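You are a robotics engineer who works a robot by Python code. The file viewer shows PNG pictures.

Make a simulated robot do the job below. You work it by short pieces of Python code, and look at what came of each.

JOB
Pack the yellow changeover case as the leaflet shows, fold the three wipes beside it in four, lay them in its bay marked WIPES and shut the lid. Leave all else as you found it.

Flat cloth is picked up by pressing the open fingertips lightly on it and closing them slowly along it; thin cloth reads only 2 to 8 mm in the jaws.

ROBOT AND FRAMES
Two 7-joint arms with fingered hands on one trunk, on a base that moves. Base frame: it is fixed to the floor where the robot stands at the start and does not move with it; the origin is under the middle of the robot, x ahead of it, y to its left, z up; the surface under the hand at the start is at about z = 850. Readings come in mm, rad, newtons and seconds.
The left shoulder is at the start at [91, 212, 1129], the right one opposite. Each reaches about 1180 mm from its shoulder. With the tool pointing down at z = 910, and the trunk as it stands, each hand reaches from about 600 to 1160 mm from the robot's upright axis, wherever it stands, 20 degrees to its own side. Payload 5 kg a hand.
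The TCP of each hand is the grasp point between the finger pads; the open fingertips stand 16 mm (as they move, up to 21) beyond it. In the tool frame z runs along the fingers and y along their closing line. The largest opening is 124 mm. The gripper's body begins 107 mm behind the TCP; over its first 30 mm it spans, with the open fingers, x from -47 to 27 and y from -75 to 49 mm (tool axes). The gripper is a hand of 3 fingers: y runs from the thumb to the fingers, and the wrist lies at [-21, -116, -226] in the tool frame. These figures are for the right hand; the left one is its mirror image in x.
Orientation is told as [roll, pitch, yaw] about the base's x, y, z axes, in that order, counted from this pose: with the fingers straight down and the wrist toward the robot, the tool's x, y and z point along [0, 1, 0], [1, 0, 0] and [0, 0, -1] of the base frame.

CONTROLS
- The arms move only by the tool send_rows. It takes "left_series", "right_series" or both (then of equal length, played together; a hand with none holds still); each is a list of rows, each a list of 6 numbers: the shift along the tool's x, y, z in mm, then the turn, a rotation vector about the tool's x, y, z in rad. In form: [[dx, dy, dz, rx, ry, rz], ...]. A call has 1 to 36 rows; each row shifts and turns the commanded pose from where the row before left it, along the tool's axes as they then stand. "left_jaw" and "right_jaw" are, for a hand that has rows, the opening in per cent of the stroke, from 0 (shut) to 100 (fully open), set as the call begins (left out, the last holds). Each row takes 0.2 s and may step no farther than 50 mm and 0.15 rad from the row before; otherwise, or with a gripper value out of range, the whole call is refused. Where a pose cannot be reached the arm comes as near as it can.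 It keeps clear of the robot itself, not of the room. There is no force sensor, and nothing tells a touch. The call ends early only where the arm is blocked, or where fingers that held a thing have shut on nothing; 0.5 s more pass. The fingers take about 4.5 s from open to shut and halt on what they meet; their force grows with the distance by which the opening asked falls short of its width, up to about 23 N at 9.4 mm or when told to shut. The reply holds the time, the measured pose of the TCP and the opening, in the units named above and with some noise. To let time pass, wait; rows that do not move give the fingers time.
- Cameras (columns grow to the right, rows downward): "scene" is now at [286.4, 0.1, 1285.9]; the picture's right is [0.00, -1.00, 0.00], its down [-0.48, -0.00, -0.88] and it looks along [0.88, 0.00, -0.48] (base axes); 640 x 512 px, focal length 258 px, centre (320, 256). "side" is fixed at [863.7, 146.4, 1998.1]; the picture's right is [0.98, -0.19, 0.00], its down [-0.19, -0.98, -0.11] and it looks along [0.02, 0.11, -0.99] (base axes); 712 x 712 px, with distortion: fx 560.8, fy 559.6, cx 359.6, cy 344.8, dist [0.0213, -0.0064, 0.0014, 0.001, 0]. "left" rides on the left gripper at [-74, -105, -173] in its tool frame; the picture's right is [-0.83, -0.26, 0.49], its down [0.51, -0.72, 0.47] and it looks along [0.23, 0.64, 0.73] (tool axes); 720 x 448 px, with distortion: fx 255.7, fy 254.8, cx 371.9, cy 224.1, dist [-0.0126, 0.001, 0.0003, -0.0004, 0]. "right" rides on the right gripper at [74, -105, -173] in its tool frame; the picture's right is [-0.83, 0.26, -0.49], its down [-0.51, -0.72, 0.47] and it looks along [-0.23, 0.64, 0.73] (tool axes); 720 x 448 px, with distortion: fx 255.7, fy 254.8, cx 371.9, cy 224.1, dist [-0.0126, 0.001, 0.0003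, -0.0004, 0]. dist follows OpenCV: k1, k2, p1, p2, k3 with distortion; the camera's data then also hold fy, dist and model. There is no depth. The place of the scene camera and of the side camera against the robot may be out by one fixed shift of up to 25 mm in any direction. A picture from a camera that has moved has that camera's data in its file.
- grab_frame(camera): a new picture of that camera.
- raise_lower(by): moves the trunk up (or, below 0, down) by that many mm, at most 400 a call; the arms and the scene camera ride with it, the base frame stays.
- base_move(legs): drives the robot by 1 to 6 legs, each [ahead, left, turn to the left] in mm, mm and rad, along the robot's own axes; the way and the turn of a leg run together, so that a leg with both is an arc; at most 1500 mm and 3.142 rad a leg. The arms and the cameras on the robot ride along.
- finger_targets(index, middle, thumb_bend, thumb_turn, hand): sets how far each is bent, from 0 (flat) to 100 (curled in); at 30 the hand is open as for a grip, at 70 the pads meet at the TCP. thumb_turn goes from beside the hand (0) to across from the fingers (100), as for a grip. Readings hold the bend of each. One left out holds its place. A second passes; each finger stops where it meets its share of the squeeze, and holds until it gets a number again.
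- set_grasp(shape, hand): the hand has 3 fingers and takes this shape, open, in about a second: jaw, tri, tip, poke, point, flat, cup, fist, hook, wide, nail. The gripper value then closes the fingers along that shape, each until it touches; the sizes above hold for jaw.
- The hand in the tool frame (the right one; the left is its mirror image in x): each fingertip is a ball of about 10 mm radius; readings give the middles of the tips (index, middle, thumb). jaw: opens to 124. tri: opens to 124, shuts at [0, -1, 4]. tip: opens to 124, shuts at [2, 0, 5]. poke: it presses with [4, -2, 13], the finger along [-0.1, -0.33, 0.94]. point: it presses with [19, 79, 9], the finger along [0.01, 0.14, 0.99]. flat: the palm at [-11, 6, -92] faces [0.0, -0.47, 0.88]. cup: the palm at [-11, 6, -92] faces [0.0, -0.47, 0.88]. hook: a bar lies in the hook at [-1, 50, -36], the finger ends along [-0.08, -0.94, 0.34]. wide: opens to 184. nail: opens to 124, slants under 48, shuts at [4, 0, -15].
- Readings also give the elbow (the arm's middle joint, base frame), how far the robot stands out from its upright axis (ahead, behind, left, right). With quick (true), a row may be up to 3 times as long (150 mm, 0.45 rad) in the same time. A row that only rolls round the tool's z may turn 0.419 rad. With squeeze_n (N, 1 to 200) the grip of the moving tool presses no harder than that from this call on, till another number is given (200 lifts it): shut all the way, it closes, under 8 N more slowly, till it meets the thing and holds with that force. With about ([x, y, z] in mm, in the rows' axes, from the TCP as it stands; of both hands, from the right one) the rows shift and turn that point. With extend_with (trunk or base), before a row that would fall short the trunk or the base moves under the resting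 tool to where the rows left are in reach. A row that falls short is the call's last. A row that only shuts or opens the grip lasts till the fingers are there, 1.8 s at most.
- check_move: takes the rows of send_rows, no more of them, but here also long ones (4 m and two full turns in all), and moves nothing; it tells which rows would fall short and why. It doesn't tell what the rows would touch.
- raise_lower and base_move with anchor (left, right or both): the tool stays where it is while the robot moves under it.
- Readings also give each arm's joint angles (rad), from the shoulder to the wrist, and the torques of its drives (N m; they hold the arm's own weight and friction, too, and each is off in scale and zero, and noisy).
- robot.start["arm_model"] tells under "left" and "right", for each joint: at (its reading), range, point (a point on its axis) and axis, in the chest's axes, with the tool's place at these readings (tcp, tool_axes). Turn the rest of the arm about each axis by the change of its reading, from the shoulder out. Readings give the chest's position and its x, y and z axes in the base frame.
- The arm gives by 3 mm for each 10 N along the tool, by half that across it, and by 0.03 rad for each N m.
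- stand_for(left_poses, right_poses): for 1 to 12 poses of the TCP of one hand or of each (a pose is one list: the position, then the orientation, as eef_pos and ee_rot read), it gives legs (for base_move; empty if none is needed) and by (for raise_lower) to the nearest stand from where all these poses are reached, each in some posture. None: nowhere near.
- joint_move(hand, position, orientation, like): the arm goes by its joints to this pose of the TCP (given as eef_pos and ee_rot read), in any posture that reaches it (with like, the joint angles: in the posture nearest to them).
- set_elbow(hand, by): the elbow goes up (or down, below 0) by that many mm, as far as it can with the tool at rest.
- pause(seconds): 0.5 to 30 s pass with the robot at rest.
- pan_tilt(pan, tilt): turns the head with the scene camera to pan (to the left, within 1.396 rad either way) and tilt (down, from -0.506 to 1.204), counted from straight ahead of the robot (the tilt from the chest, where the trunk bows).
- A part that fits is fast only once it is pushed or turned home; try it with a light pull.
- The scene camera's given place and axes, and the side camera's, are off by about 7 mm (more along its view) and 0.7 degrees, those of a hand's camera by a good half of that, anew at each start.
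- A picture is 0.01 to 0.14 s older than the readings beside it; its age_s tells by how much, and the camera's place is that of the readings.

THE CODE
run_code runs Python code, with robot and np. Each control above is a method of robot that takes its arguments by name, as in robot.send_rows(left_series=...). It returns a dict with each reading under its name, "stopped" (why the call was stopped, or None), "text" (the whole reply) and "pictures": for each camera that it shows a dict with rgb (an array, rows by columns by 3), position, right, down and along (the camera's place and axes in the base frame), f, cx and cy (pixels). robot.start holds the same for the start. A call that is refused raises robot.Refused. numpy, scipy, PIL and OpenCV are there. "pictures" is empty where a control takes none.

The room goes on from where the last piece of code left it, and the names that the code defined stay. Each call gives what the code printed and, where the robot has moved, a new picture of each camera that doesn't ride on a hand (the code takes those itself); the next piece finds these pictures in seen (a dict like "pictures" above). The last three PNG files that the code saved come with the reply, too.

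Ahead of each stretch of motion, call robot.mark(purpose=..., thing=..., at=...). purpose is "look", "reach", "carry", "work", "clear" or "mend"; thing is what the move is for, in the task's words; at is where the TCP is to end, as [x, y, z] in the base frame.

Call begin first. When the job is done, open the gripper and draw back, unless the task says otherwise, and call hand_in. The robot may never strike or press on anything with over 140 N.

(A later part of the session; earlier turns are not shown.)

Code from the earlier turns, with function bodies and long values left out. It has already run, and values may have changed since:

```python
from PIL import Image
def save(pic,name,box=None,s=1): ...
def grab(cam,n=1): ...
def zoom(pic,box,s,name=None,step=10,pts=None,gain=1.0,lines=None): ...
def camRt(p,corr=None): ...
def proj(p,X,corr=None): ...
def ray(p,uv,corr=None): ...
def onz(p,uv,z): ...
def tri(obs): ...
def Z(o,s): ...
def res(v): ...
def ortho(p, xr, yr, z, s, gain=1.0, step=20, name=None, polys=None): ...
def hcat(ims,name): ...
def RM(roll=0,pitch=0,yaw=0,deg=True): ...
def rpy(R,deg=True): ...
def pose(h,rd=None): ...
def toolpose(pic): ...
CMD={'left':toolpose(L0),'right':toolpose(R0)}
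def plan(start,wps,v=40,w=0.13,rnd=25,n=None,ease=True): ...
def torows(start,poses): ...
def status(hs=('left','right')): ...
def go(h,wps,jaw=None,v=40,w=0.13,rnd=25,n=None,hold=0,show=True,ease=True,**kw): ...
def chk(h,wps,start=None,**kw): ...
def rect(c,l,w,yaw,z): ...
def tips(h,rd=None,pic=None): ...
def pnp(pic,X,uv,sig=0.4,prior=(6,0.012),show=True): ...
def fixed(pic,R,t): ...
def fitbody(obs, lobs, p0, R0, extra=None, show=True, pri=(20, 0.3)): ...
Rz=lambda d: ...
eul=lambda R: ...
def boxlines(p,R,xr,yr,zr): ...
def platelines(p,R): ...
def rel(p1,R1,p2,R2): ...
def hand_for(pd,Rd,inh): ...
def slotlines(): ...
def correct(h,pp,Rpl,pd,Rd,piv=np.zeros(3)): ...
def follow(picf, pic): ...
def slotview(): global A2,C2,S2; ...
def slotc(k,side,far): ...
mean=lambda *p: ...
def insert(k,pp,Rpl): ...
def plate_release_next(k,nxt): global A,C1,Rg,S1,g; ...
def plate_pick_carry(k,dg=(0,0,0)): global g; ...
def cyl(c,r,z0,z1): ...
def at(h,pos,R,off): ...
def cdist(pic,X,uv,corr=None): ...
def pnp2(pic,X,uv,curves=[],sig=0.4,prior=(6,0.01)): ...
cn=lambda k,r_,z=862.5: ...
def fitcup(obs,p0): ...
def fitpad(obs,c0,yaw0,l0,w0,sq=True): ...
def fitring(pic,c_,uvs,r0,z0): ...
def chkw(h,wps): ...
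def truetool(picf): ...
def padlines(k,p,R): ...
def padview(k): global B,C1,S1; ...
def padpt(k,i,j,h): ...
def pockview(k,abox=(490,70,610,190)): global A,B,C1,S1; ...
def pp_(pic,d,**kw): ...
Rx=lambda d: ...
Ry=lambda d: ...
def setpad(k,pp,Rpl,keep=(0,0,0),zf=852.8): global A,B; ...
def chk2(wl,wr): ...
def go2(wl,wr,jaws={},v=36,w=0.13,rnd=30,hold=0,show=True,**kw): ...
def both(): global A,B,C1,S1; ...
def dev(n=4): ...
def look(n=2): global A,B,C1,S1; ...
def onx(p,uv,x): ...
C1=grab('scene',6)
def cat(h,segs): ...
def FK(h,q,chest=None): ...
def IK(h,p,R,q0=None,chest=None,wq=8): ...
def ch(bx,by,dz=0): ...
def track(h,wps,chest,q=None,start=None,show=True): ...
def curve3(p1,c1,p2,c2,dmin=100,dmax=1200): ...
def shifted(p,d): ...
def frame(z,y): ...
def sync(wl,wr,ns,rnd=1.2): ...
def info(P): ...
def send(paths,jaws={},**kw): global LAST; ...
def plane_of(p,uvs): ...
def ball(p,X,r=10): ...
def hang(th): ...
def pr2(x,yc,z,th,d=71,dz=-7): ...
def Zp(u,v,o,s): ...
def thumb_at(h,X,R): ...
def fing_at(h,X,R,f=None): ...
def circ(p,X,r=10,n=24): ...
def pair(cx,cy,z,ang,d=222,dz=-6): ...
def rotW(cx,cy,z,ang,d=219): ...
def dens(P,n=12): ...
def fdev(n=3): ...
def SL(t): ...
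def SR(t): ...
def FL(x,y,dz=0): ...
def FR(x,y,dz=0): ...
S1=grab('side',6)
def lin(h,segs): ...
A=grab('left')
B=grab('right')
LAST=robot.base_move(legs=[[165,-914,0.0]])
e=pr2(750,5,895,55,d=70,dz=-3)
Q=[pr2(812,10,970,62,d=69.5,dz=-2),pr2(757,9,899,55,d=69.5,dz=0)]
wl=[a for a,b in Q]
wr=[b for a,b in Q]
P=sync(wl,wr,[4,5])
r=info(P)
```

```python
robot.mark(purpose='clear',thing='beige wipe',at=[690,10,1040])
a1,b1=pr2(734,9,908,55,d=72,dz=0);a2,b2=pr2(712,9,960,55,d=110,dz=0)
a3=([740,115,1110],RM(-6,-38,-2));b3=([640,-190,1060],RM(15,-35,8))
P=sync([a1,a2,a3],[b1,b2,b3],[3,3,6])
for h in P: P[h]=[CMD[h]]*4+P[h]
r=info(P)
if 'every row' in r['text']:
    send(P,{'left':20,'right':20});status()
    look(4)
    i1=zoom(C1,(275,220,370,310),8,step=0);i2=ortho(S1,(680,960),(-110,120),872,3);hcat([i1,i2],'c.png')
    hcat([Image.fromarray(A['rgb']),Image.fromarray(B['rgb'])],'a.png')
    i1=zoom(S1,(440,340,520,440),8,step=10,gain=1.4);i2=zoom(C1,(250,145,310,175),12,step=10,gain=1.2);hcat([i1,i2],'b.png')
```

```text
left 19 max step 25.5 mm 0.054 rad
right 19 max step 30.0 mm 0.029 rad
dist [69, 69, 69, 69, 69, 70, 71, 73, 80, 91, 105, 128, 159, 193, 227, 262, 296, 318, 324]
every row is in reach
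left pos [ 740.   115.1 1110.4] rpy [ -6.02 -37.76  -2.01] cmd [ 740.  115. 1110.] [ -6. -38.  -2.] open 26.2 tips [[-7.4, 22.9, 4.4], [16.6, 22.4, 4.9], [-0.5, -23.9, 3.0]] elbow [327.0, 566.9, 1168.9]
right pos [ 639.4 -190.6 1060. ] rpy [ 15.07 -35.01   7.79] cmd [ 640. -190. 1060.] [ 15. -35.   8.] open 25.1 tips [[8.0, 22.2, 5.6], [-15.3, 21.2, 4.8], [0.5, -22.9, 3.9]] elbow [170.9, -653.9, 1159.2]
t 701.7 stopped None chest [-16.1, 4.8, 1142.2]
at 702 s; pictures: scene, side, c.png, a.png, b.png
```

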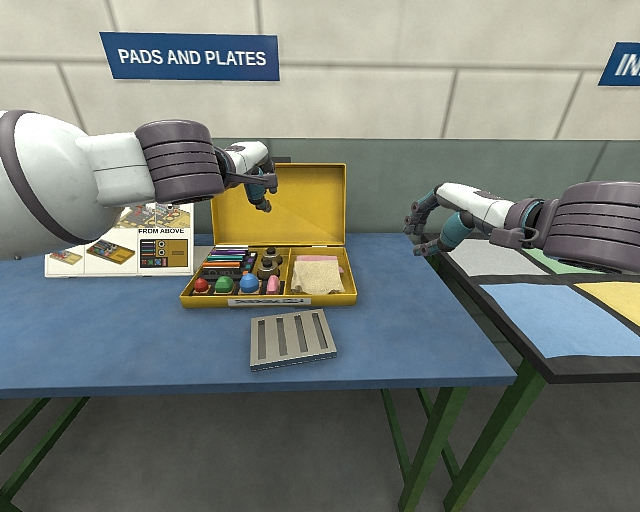

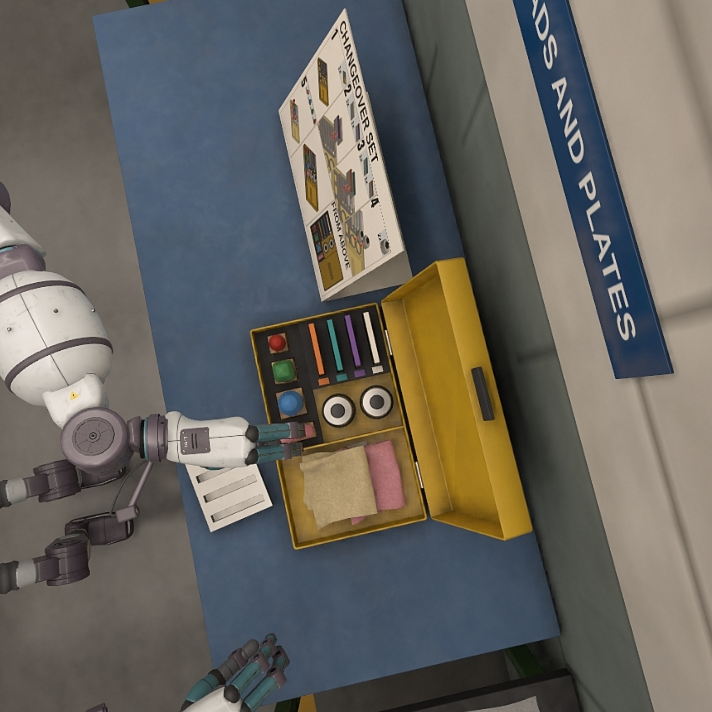

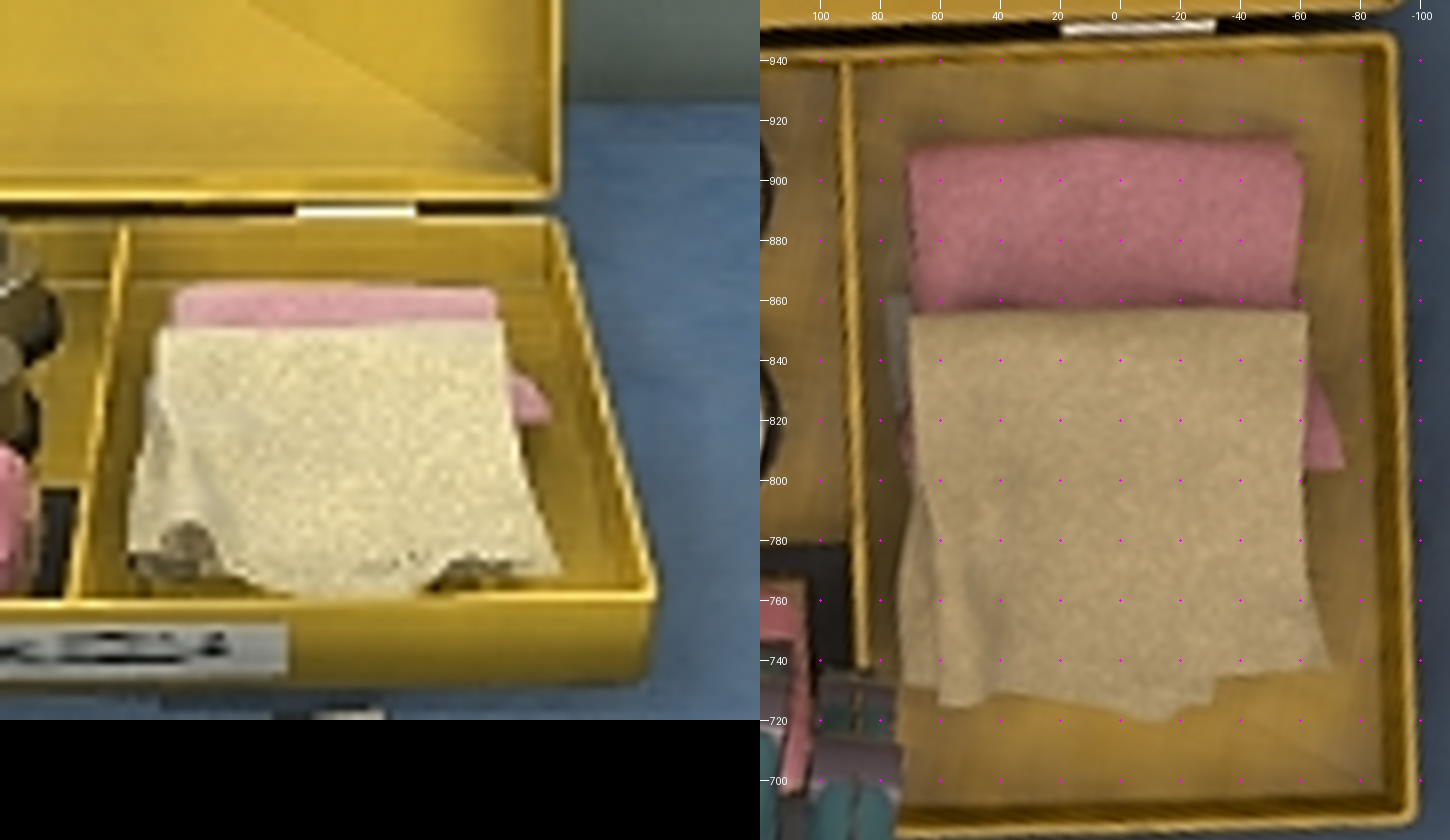

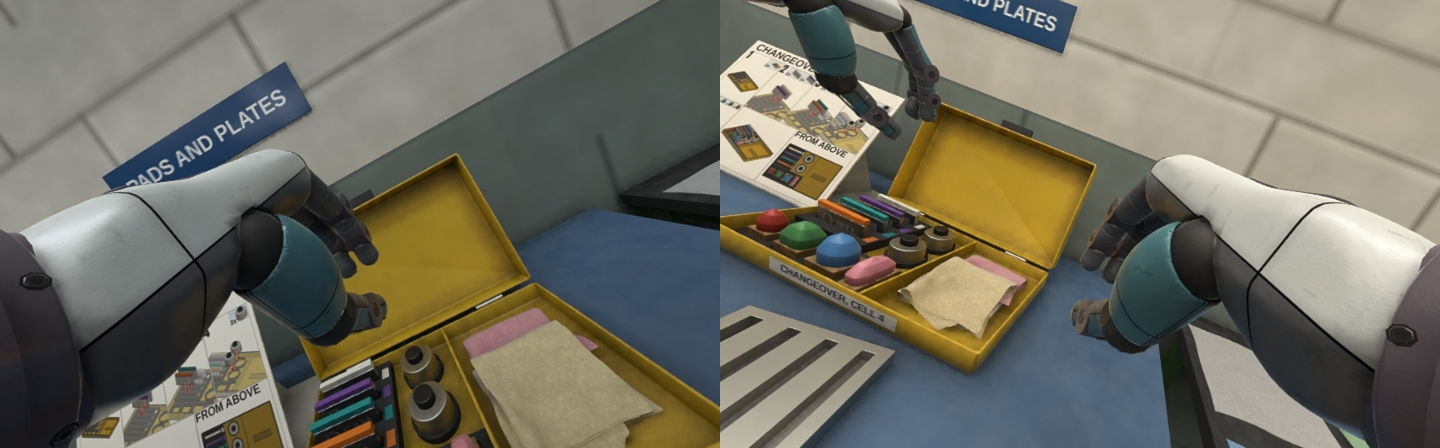

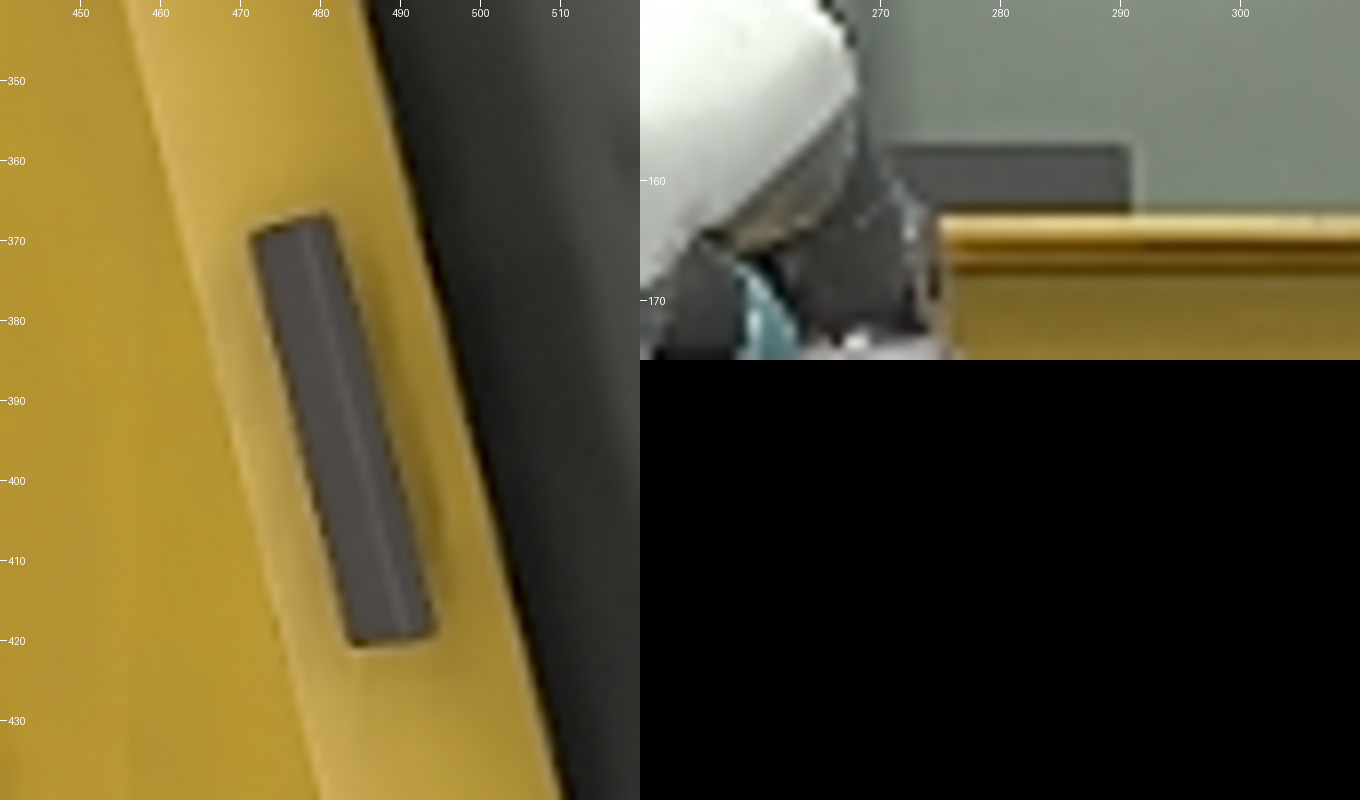

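```python
i1=zoom(B,(160,235,320,350),4.6,step=20,gain=1.2);i2=zoom(A,(450,290,680,448),3.3,step=20,gain=1.2);hcat([i1,i2],'a.png')
i1=zoom(B,(195,90,390,190),3.9,step=20,gain=1.4);i2=zoom(A,(330,140,480,230),4.4,step=20,gain=1.4);hcat([i1,i2],'b.png')
S1=grab('side',6)
i1=ortho(S1,(660,960),(-110,360),885,1.7,step=0);i2=zoom(B,(30,120,140,215),5.4,step=0,gain=1.1);hcat([i1,i2],'c.png')
```

```text
at 702 s; pictures: a.png, b.png, c.png
```

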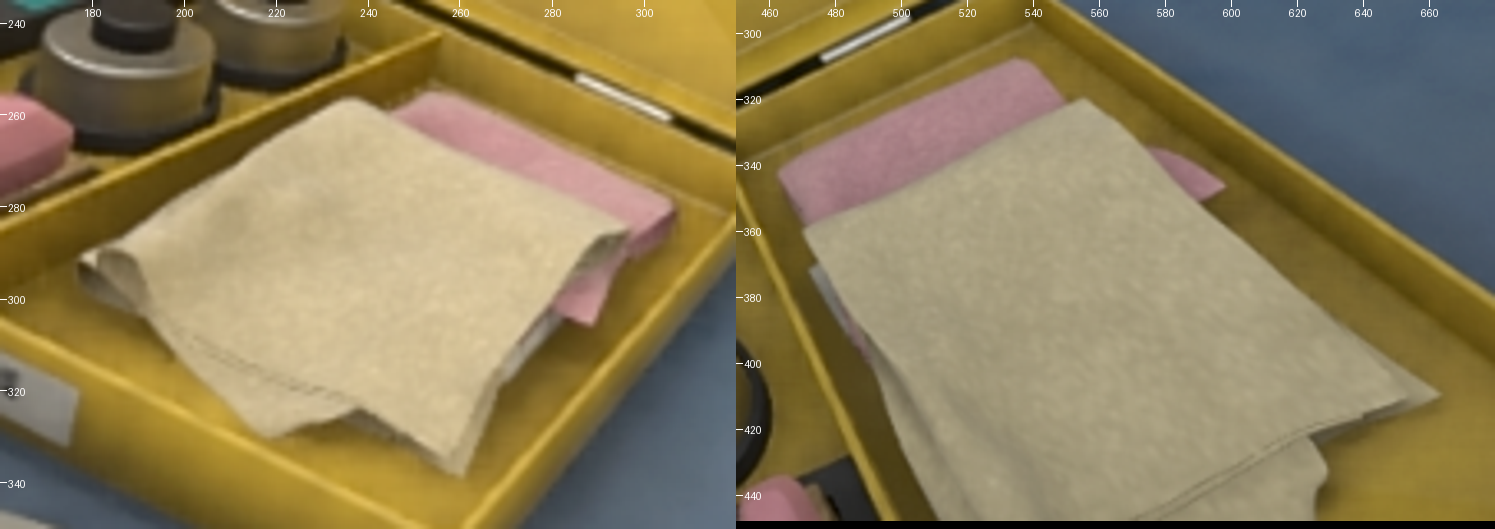

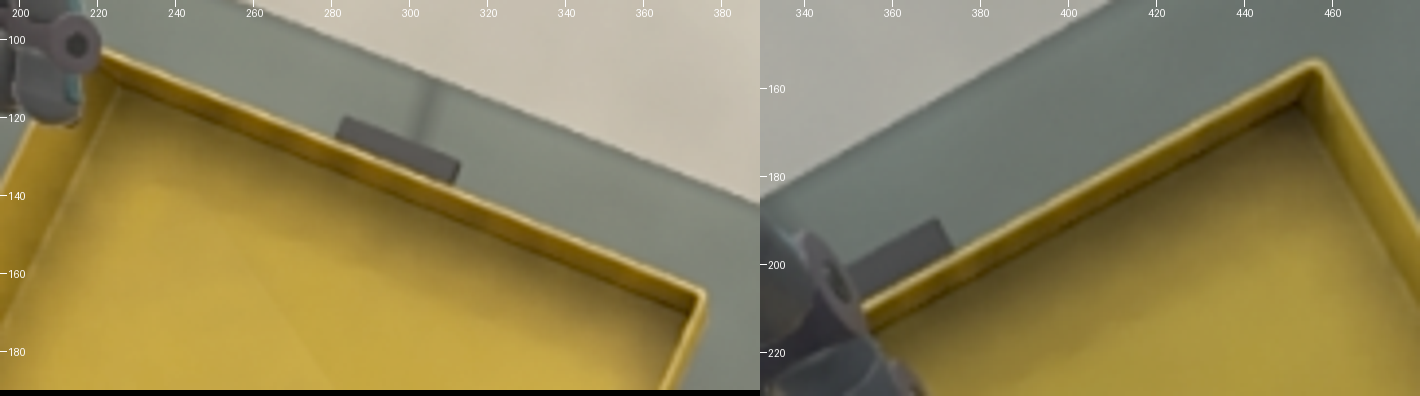

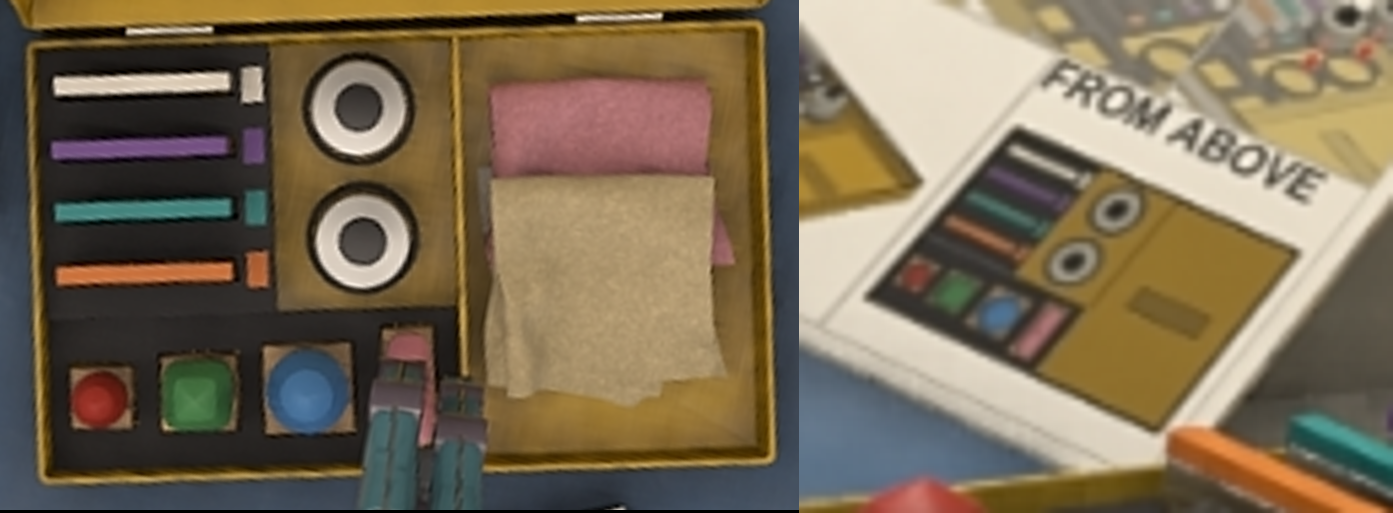

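```python
def T(obs):
    X=tri(obs);return X.round(1),[np.round(proj(p,X)-uv,1).tolist() for p,uv in obs]
print('tab front top right',T([(S1,(491,420)),(C1,(290.8,157)),(B,(311.5,131.2)),(A,(370,189.5))]))
print('  side+A',T([(S1,(491,420)),(A,(370,189.5))]),' side+B',T([(S1,(491,420)),(B,(311.5,131.2))]),' side+scene',T([(S1,(491,420)),(C1,(290.8,157))]))
print('tab front top left',T([(S1,(478.3,367.3)),(B,(283.3,119.7))]))
hcat([zoom(S1,(485,510,545,550),11,step=10,gain=1.3),zoom(S1,(395,445,440,530),8,step=10,gain=1.3)],'a.png')
print('rim top right',T([(S1,(504.5,540)),(A,(456.5,153)),(B,(375.5,164.5))]),T([(S1,(504.5,540)),(A,(456.5,153))]))
print('inner back top right',T([(A,(452.3,163)),(B,(371.5,171))]))
print('hinge R left end',T([(A,(476,307.5)),(B,(285.3,252)),(S1,(416,462))]),'right end',T([(A,(502,295.5)),(B,(305.5,261)),(S1,(422.5,488))]))
```

```text
tab front top right (array([1048.4,   93.4, 1150.5]), [[-0.3, -1.1], [-1.1, -0.2], [-0.8, 1.2], [1.6, -2.1]])
  side+A (array([1048.7,   93.9, 1148.6]), [[-0.4, -1.6], [1.8, -1.2]])  side+B (array([1047.6,   92. , 1153.7]), [[-0.0, -0.0], [0.0, 0.0]])  side+scene (array([1048.6,   91.3, 1149.7]), [[0.1, 0.2], [-0.4, 0.1]])
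tab front top left (array([1046.3,  171.1, 1154.1]), [[0.5, 0.5], [-1.0, -0.2]])
rim top right (array([1034.7,  -81.6, 1134.2]), [[0.4, -2.5], [2.4, -3.0], [-1.3, 1.0]]) (array([1035. ,  -81.6, 1132.4]), [[0.2, -2.9], [2.8, -2.1]])
inner back top right (array([1075.9,  -72. , 1115. ]), [[-0.3, -1.0], [-0.6, 1.0]])
hinge R left end (array([949.2,  24.5, 886.1]), [[1.8, -1.9], [-1.3, 0.4], [0.0, -1.8]]) right end (array([951.9, -25.6, 884.5]), [[1.9, -2.3], [-1.4, 0.8], [0.1, -2.3]])
at 702 s; pictures: a.png
```

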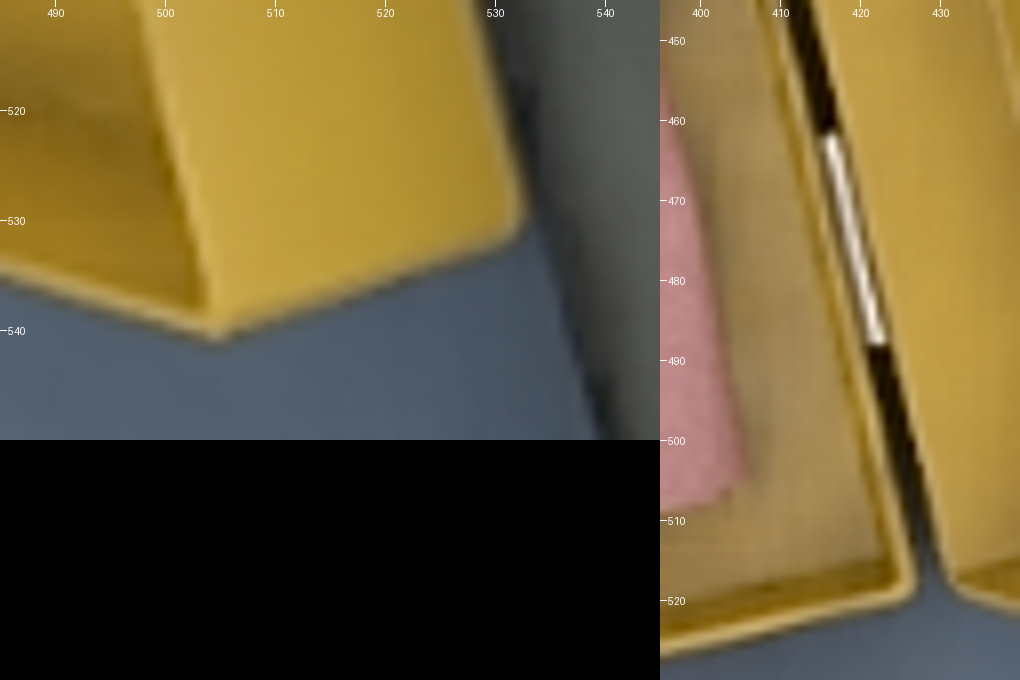

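```python
Hh=np.array([947.,131,880]);YAW=1.66
def lidpt(al,r,d,dy=0):
    a=np.radians(al);v=np.array([-r*np.cos(a)+d*np.sin(a),dy,r*np.sin(a)+d*np.cos(a)]);return Hh+Rz(YAW)@v
def lidpose(al,r,d,pp,tip):
    R=RM(0,-pp,YAW);return (lidpt(al,r,d,-3)-R@np.array(tip,float),R)
def lidrd(X,al):
    v=Rz(-YAW)@(np.array(X)-Hh);a=np.radians(al);return np.array([-v[0]*np.cos(a)+v[2]*np.sin(a),v[0]*np.sin(a)+v[2]*np.cos(a),v[1]]).round(1)
print(lidpt(108,286.4,12.6),lidpt(0,265.4,0))
F45=(0,38,4.8);T45=(0,-38.5,3.2)
Wa=lidpose(108,318,2,24,F45);Wb=lidpose(108,309,36,22,F45);Wc=lidpose(108,282,37,22,F45)
rest=[lidpose(90,281,28,15,F45),lidpose(78,281,15.5,12,(0,0,4.5)),lidpose(42,280,15.5,46,(0,0,4.5)),lidpose(34,279,2,52,T45),lidpose(15,279,2,52,T45),lidpose(0,279,2,52,T45)]
track('left',[Wa,Wb,Wc]+rest,None)
r=robot.check_move(left_series=torows(CMD['left'],[Wa,Wb,Wc]+rest));print(r['text'][:300])
P=sync([Wa,Wb,Wc],None,[9,2,3],rnd=0.9);r=info(P)
print([ (lidrd(p+R@np.array(F45),108)[:2].tolist(),lidrd(p+R@np.array(T45),108)[:2].tolist()) for p,R in P['left'][6:]])
```

```text
[1047.44  133.91 1148.49] [681.71 123.31 880.  ]
left [1011.  130. 1171.] err 0.0 q [2.37, 0.41, -1.51, 1.02, 0.95, -0.97, 0.81] elbow [ 445.  371. 1228.] wrist [ 813.  145. 1330.]
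left [1040.  131. 1153.] err 0.0 q [2.35, 0.33, -1.49, 0.84, 1.01, -0.93, 0.7] elbow [ 458.  334. 1221.] wrist [ 847.  146. 1319.]
left [1032.  130. 1127.] err 0.0 q [2.33, 0.36, -1.51, 0.92, 0.97, -0.93, 0.76] elbow [ 456.  350. 1208.] wrist [ 840.  146. 1293.]
left [ 937.  128. 1156.] err 0.0 q [2.39, 0.49, -1.5, 1.21, 1.05, -1.16, 0.84] elbow [ 429.  409. 1234.] wrist [ 766.  144. 1344.]
left [ 903.  127. 1162.] err 0.0 q [2.41, 0.53, -1.49, 1.29, 1.1, -1.24, 0.85] elbow [ 420.  424. 1241.] wrist [ 742.  143. 1359.]
left [ 746.  122. 1082.] err 0.0 q [2.2, 0.85, -1.55, 2.13, 0.17, -1.32, 1.52] elbow [ 346.  550. 1144.] wrist [ 503.  136. 1155.]
left [ 738.  122. 1070.] err 0.0 q [2.15, 0.86, -1.58, 2.17, -0.01, -1.34, 1.58] elbow [ 342.  554. 1125.] wrist [ 489.  136. 1118.]
left [699. 121. 986.] err 0.0 q [2.03, 0.88, -1.66, 2.24, -0.19, -1.41, 1.66] elbow [ 333.  560. 1082.] wrist [ 450.  135. 1034.]
left [689. 121. 914.] err 0.0 q [1.93, 0.86, -1.72, 2.21, -0.33, -1.42, 1.74] elbow [ 330.  555. 1047.] wrist [440. 135. 962.]
every row is in reach
left fingertips at the last pose, as now bent (base frame): [[707.0, 113.0, 928.0], [707.0, 137.0, 928.0], [677.0, 120.0, 893.0]]
left 16 max step 30.9 mm 0.032 rad
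every row is in reach
[([273.3, -79.5], [218.8, -133.2]), ([288.2, -52.3], [235.2, -107.4]), ([303.0, -25.2], [251.4, -81.8]), ([313.8, -0.2], [263.7, -58.0]), ([313.5, 18.0], [264.5, -40.8]), ([308.4, 32.0], [260.2, -27.5]), ([300.4, 36.2], [252.5, -23.4]), ([291.9, 36.6], [244.0, -23.0]), ([284.4, 36.9], [236.5, -22.7]), ([282.0, 37.0], [234.1, -22.6])]
at 702 s; pictures: scene, side
```

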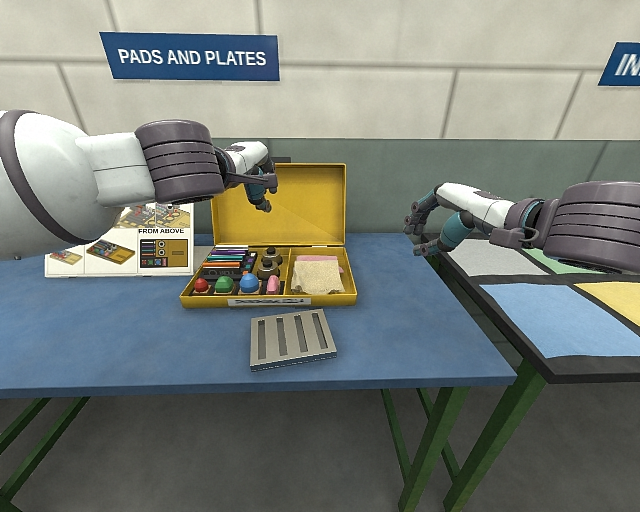

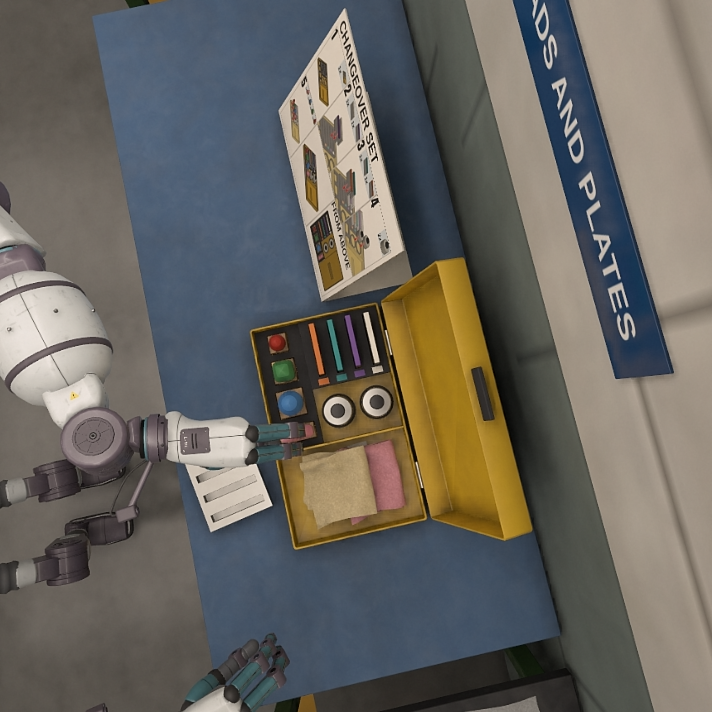

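```python
robot.mark(purpose='reach',thing='lid of the case',at=Wc[0].tolist())
send(P,{'left':45});status(['left'])
look(3)
print([lidrd(x,108) for x in tips('left',pic=A)])
def tabbox(al): 
    c=[(265.4,12.6),(286.4,12.6),(286.4,18.6),(265.4,18.6)]
    return [np.array([lidpt(al,r,d,-39.5) for r,d in c]),np.array([lidpt(al,286.4,12.6,y) for y in np.linspace(-39.5,39.5,6)]),np.array([lidpt(al,265.4,0,y) for y in np.linspace(-213,213,20)])]
i1=zoom(A,(300,200,460,360),4.5,step=20,gain=1.3,lines=[proj(A,x) for x in tabbox(108)]);i2=zoom(S1,(430,350,530,450),7.2,step=10,gain=1.3);hcat([i1,i2],'a.png')
zoom(B,(240,80,350,160),9,'b.png',step=20,gain=1.4)
```

```text
left pos [1032.3  130.3 1127.1] rpy [  0.   -22.     1.83] cmd [1032.35  130.47 1126.98] [  0.   -22.     1.66] open 54.3 tips [[-8.7, 36.8, 5.3], [16.1, 36.8, 5.0], [0.0, -39.5, 3.2]] elbow [456.1, 350.2, 1211.1]
t 705.4 stopped None chest [-15.7, 4.9, 1140.4]
[array([280.7,  36.7, -11.7]), array([280.9,  36.5,  13.1]), array([233.3, -23.1,  -3.2])]
at 705 s; pictures: scene, side, a.png, b.png
```

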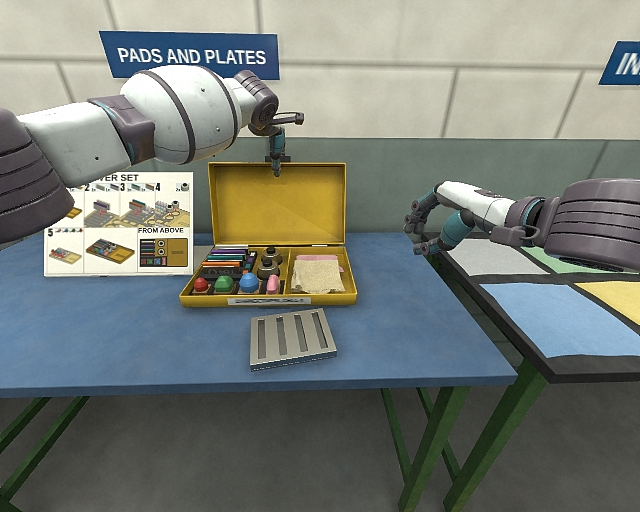

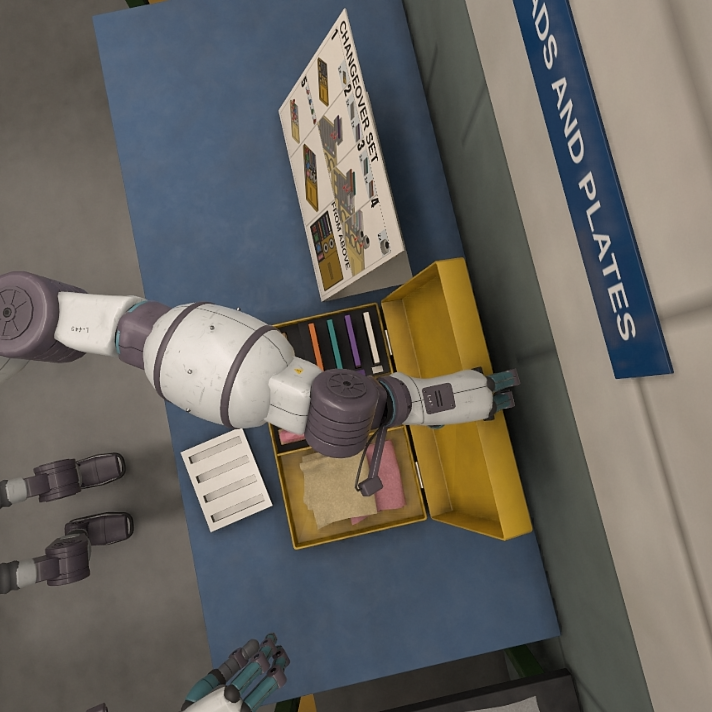

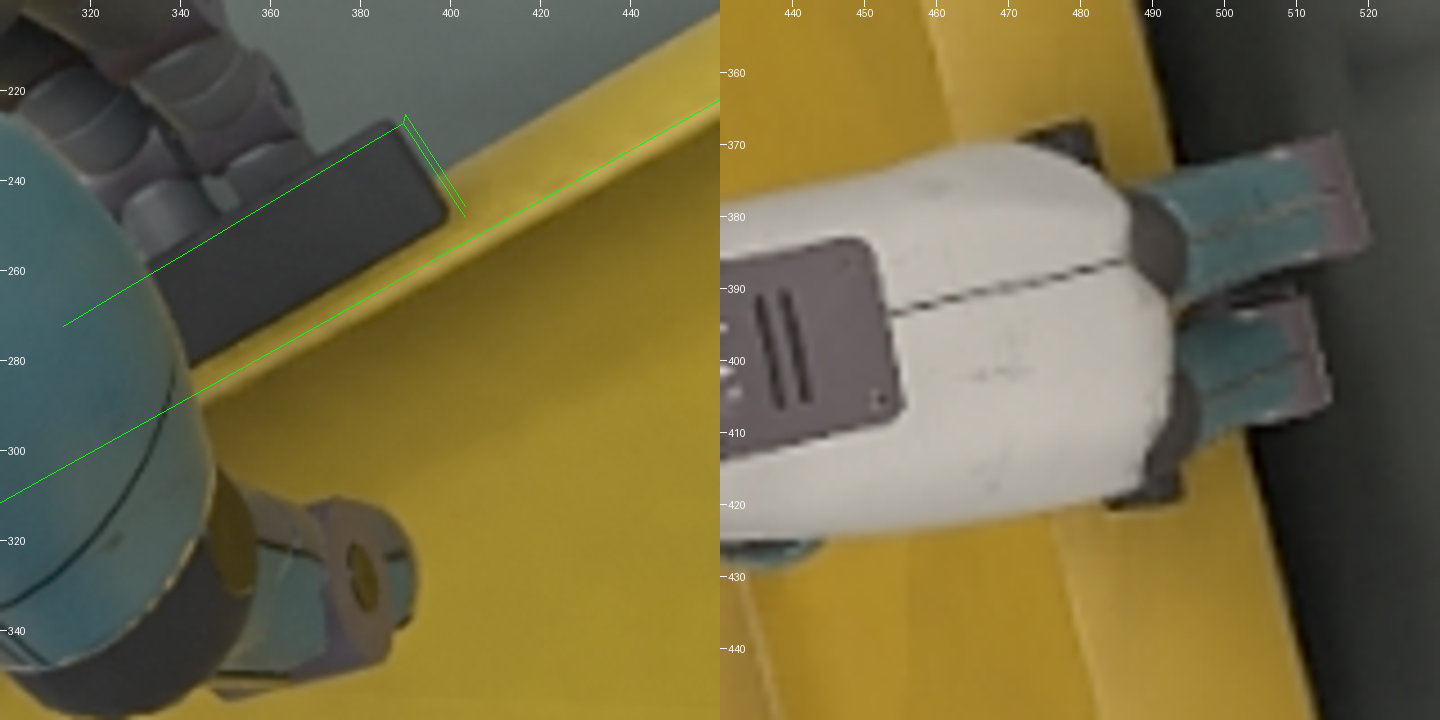

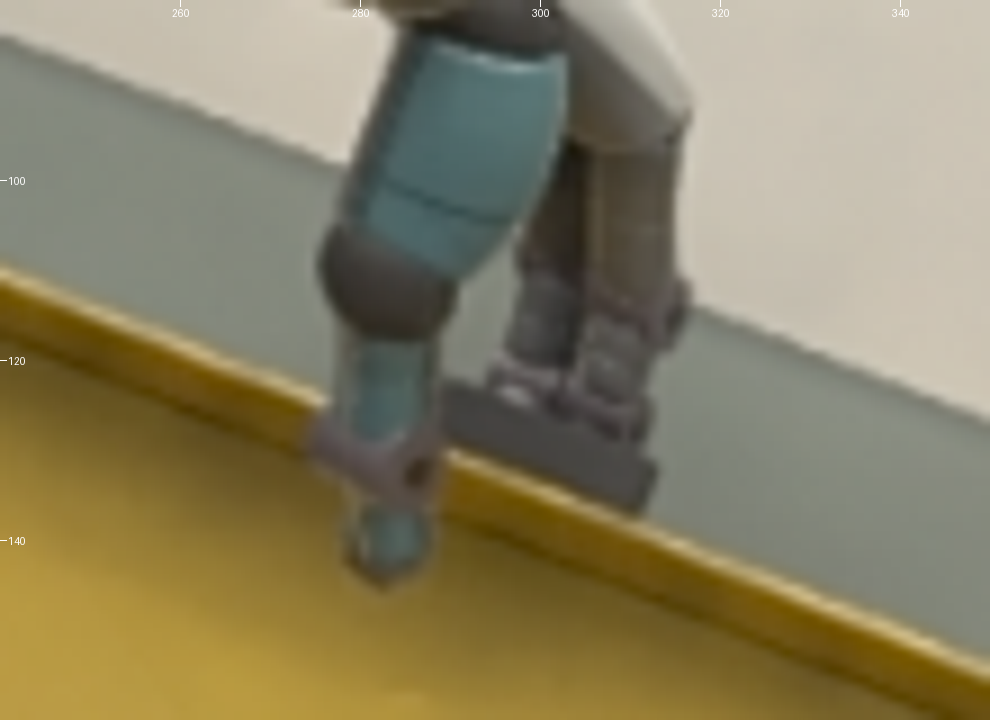

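```python
robot.mark(purpose='work',thing='lid of the case',at=lidpose(0,279,2,52,T45)[0].tolist())
F45=(0,37,5.1)
ps=[lidpose(108,281.5,33,22,F45),lidpose(107.3,281,30,21.7,F45)]+[lidpose(a,281,29,15+(a-90)*7/18,F45) for a in (105.5,103,100,97,94,91.5,90)]
send({'left':ps});A=grab('left');print([lidrd(x,90) for x in tips('left',pic=A)],toolpose(A)[0]-CMD['left'][0])
i1=zoom(A,(300,200,460,360),4.5,step=20,gain=1.3,lines=[proj(A,x) for x in tabbox(90)])
# close the cage: finger anchor while the jaw shuts from 55 to 16 mm
n=9;ps=[]
for i in range(1,n+1):
    t=i/n;yf=max(18,37-19*min(1,(i*0.2)/1.45))
    ps.append(lidpose(90-10*t,281,29+4*t,15-3*t,(0,yf,5)))
if not LAST['stopped']:
    send({'left':ps},{'left':13});status(['left'])
    look(2);print([lidrd(x,80) for x in tips('left',pic=A)],toolpose(A)[0]-CMD['left'][0])
    i2=zoom(A,(300,200,460,360),4.5,step=20,gain=1.3,lines=[proj(A,x) for x in tabbox(80)]);hcat([i1,i2],'a.png')
    u=proj(B,CMD['left'][0]).astype(int);zoom(B,(u[0]-55,u[1]-40,u[0]+55,u[1]+40),9,'b.png',step=20,gain=1.4)
```

```text
[array([279.9,  29.5, -11.8]), array([280.6,  30.4,  12.7]), array([262.2, -44.7,  -3. ])] [ 0.65 -0.04 -0.8 ]
left pos [ 912.2  127.4 1164.1] rpy [  0.23 -12.09   1.72] cmd [ 912.16  126.99 1163.61] [ -0.   -12.     1.66] open 19.4 tips [[-9.3, 18.7, 2.9], [15.7, 20.1, 4.4], [-1.7, -3.2, -0.7]] elbow [422.0, 417.0, 1244.9]
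t 709.8 stopped None chest [-15.7, 5.1, 1139.6]
[array([283.1,  33.7, -11.8]), array([281.7,  35.1,  13.2]), array([285.9,  11.7,  -4.2])] [ 0.05  0.47 -0.06]
at 710 s; pictures: scene, side, a.png, b.png
```

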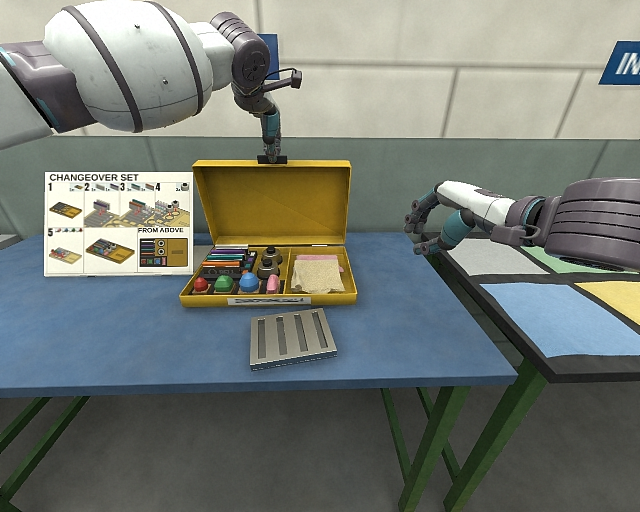

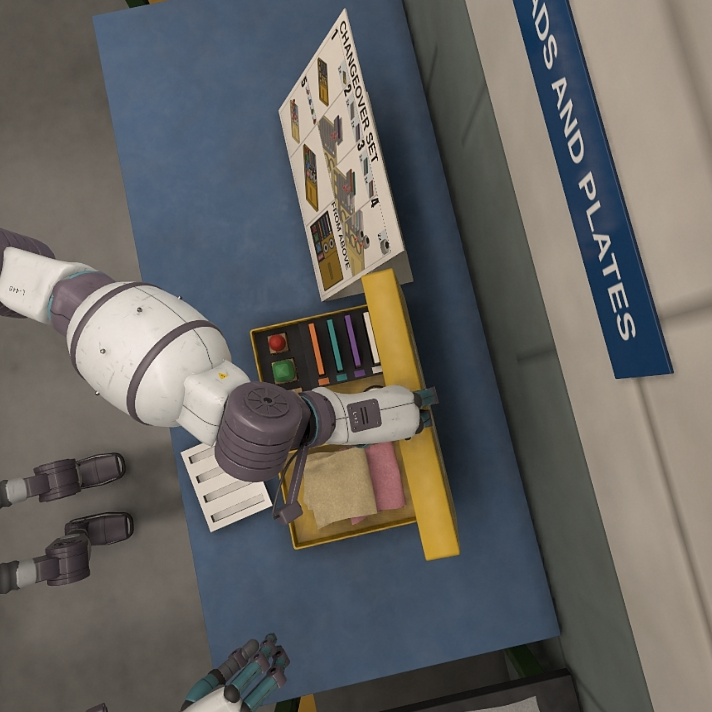

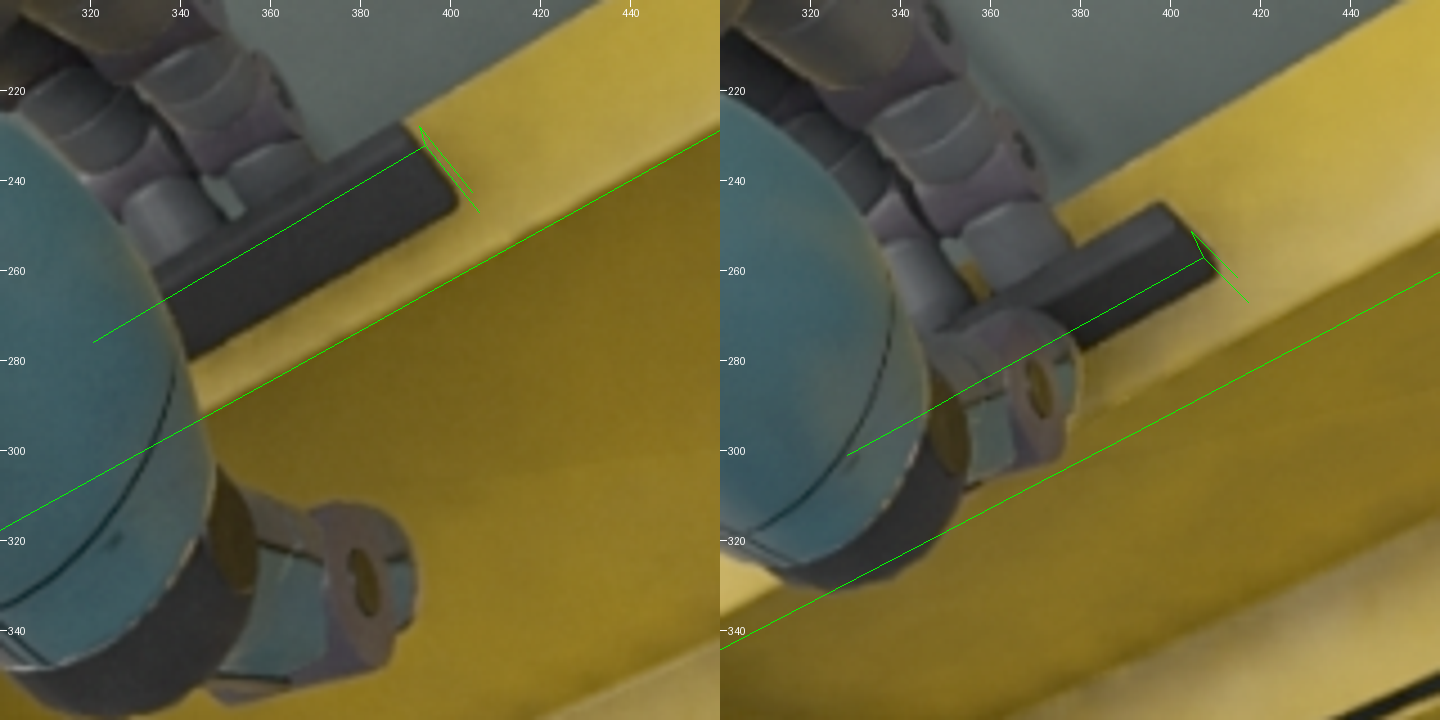

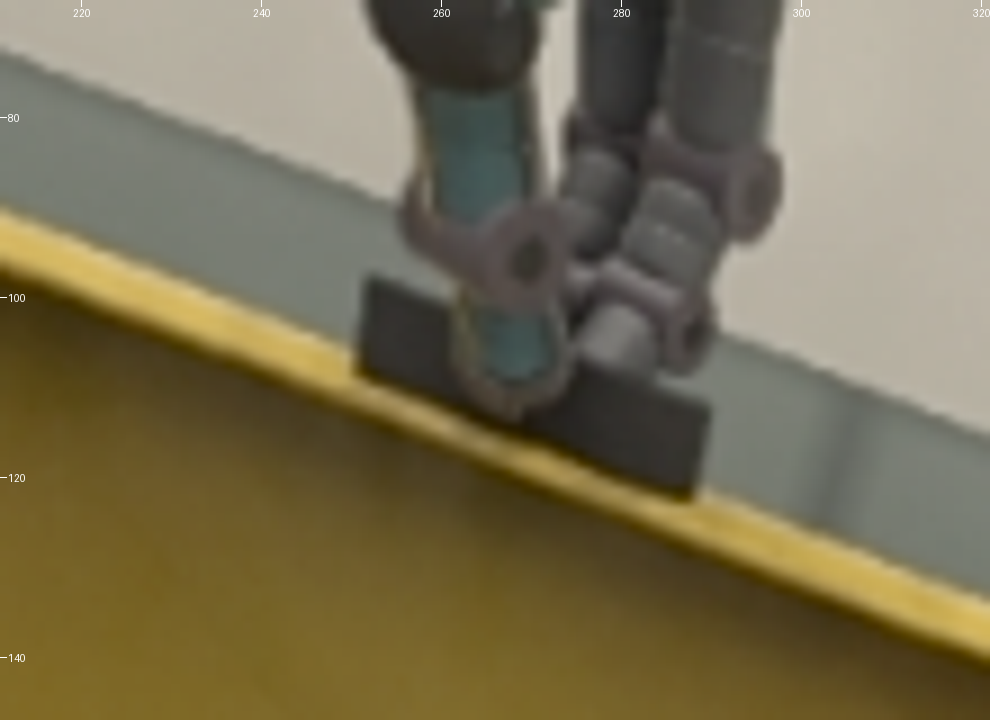

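```python
pin=(0,8,2)
X=CMD['left'][0]+CMD['left'][1]@np.array(pin);print(lidrd(X,81.6))
r0,d0,_=lidrd(X,81.6)
n=14;u=(1-np.cos(np.linspace(0,np.pi,n+1)[1:]))/2
ps=[lidpose(81.6+(42-81.6)*t,r0-1.0*t,d0,12+(48-12)*t,pin) for t in u]
r=info({'left':ps})
if 'every row' in r['text']:
    send({'left':ps});status(['left'])
    look(2);print([lidrd(x,42) for x in tips('left',pic=A)],toolpose(A)[0]-CMD['left'][0])
    i2=zoom(A,(300,200,460,360),4.5,step=20,gain=1.3,lines=[proj(A,x) for x in tabbox(42)])
    u=proj(B,CMD['left'][0]).astype(int);i3=zoom(B,(u[0]-50,u[1]-50,u[0]+50,u[1]+50),7.2,step=20,gain=1.4);hcat([i2,i3],'a.png')
```

```text
[284.2  15.   -3. ]
left 14 max step 21.9 mm 0.070 rad
every row is in reach
left pos [ 740.2  121.8 1075.8] rpy [ -0.11 -48.19   1.66] cmd [ 739.91  122.   1076.04] [ -0.   -48.     1.66] open 16.1 tips [[-8.3, 17.5, 4.4], [15.4, 17.8, 4.2], [0.5, -19.2, 4.6]] elbow [344.0, 552.7, 1150.0]
t 713.0 stopped None chest [-15.4, 5.2, 1139.0]
[array([279.5,  24.4, -12.1]), array([279.7,  24.7,  11.6]), array([279.2, -12.3,  -3.2])] [ 0.95 -0.69 -1.  ]
at 713 s; pictures: scene, side, a.png
```

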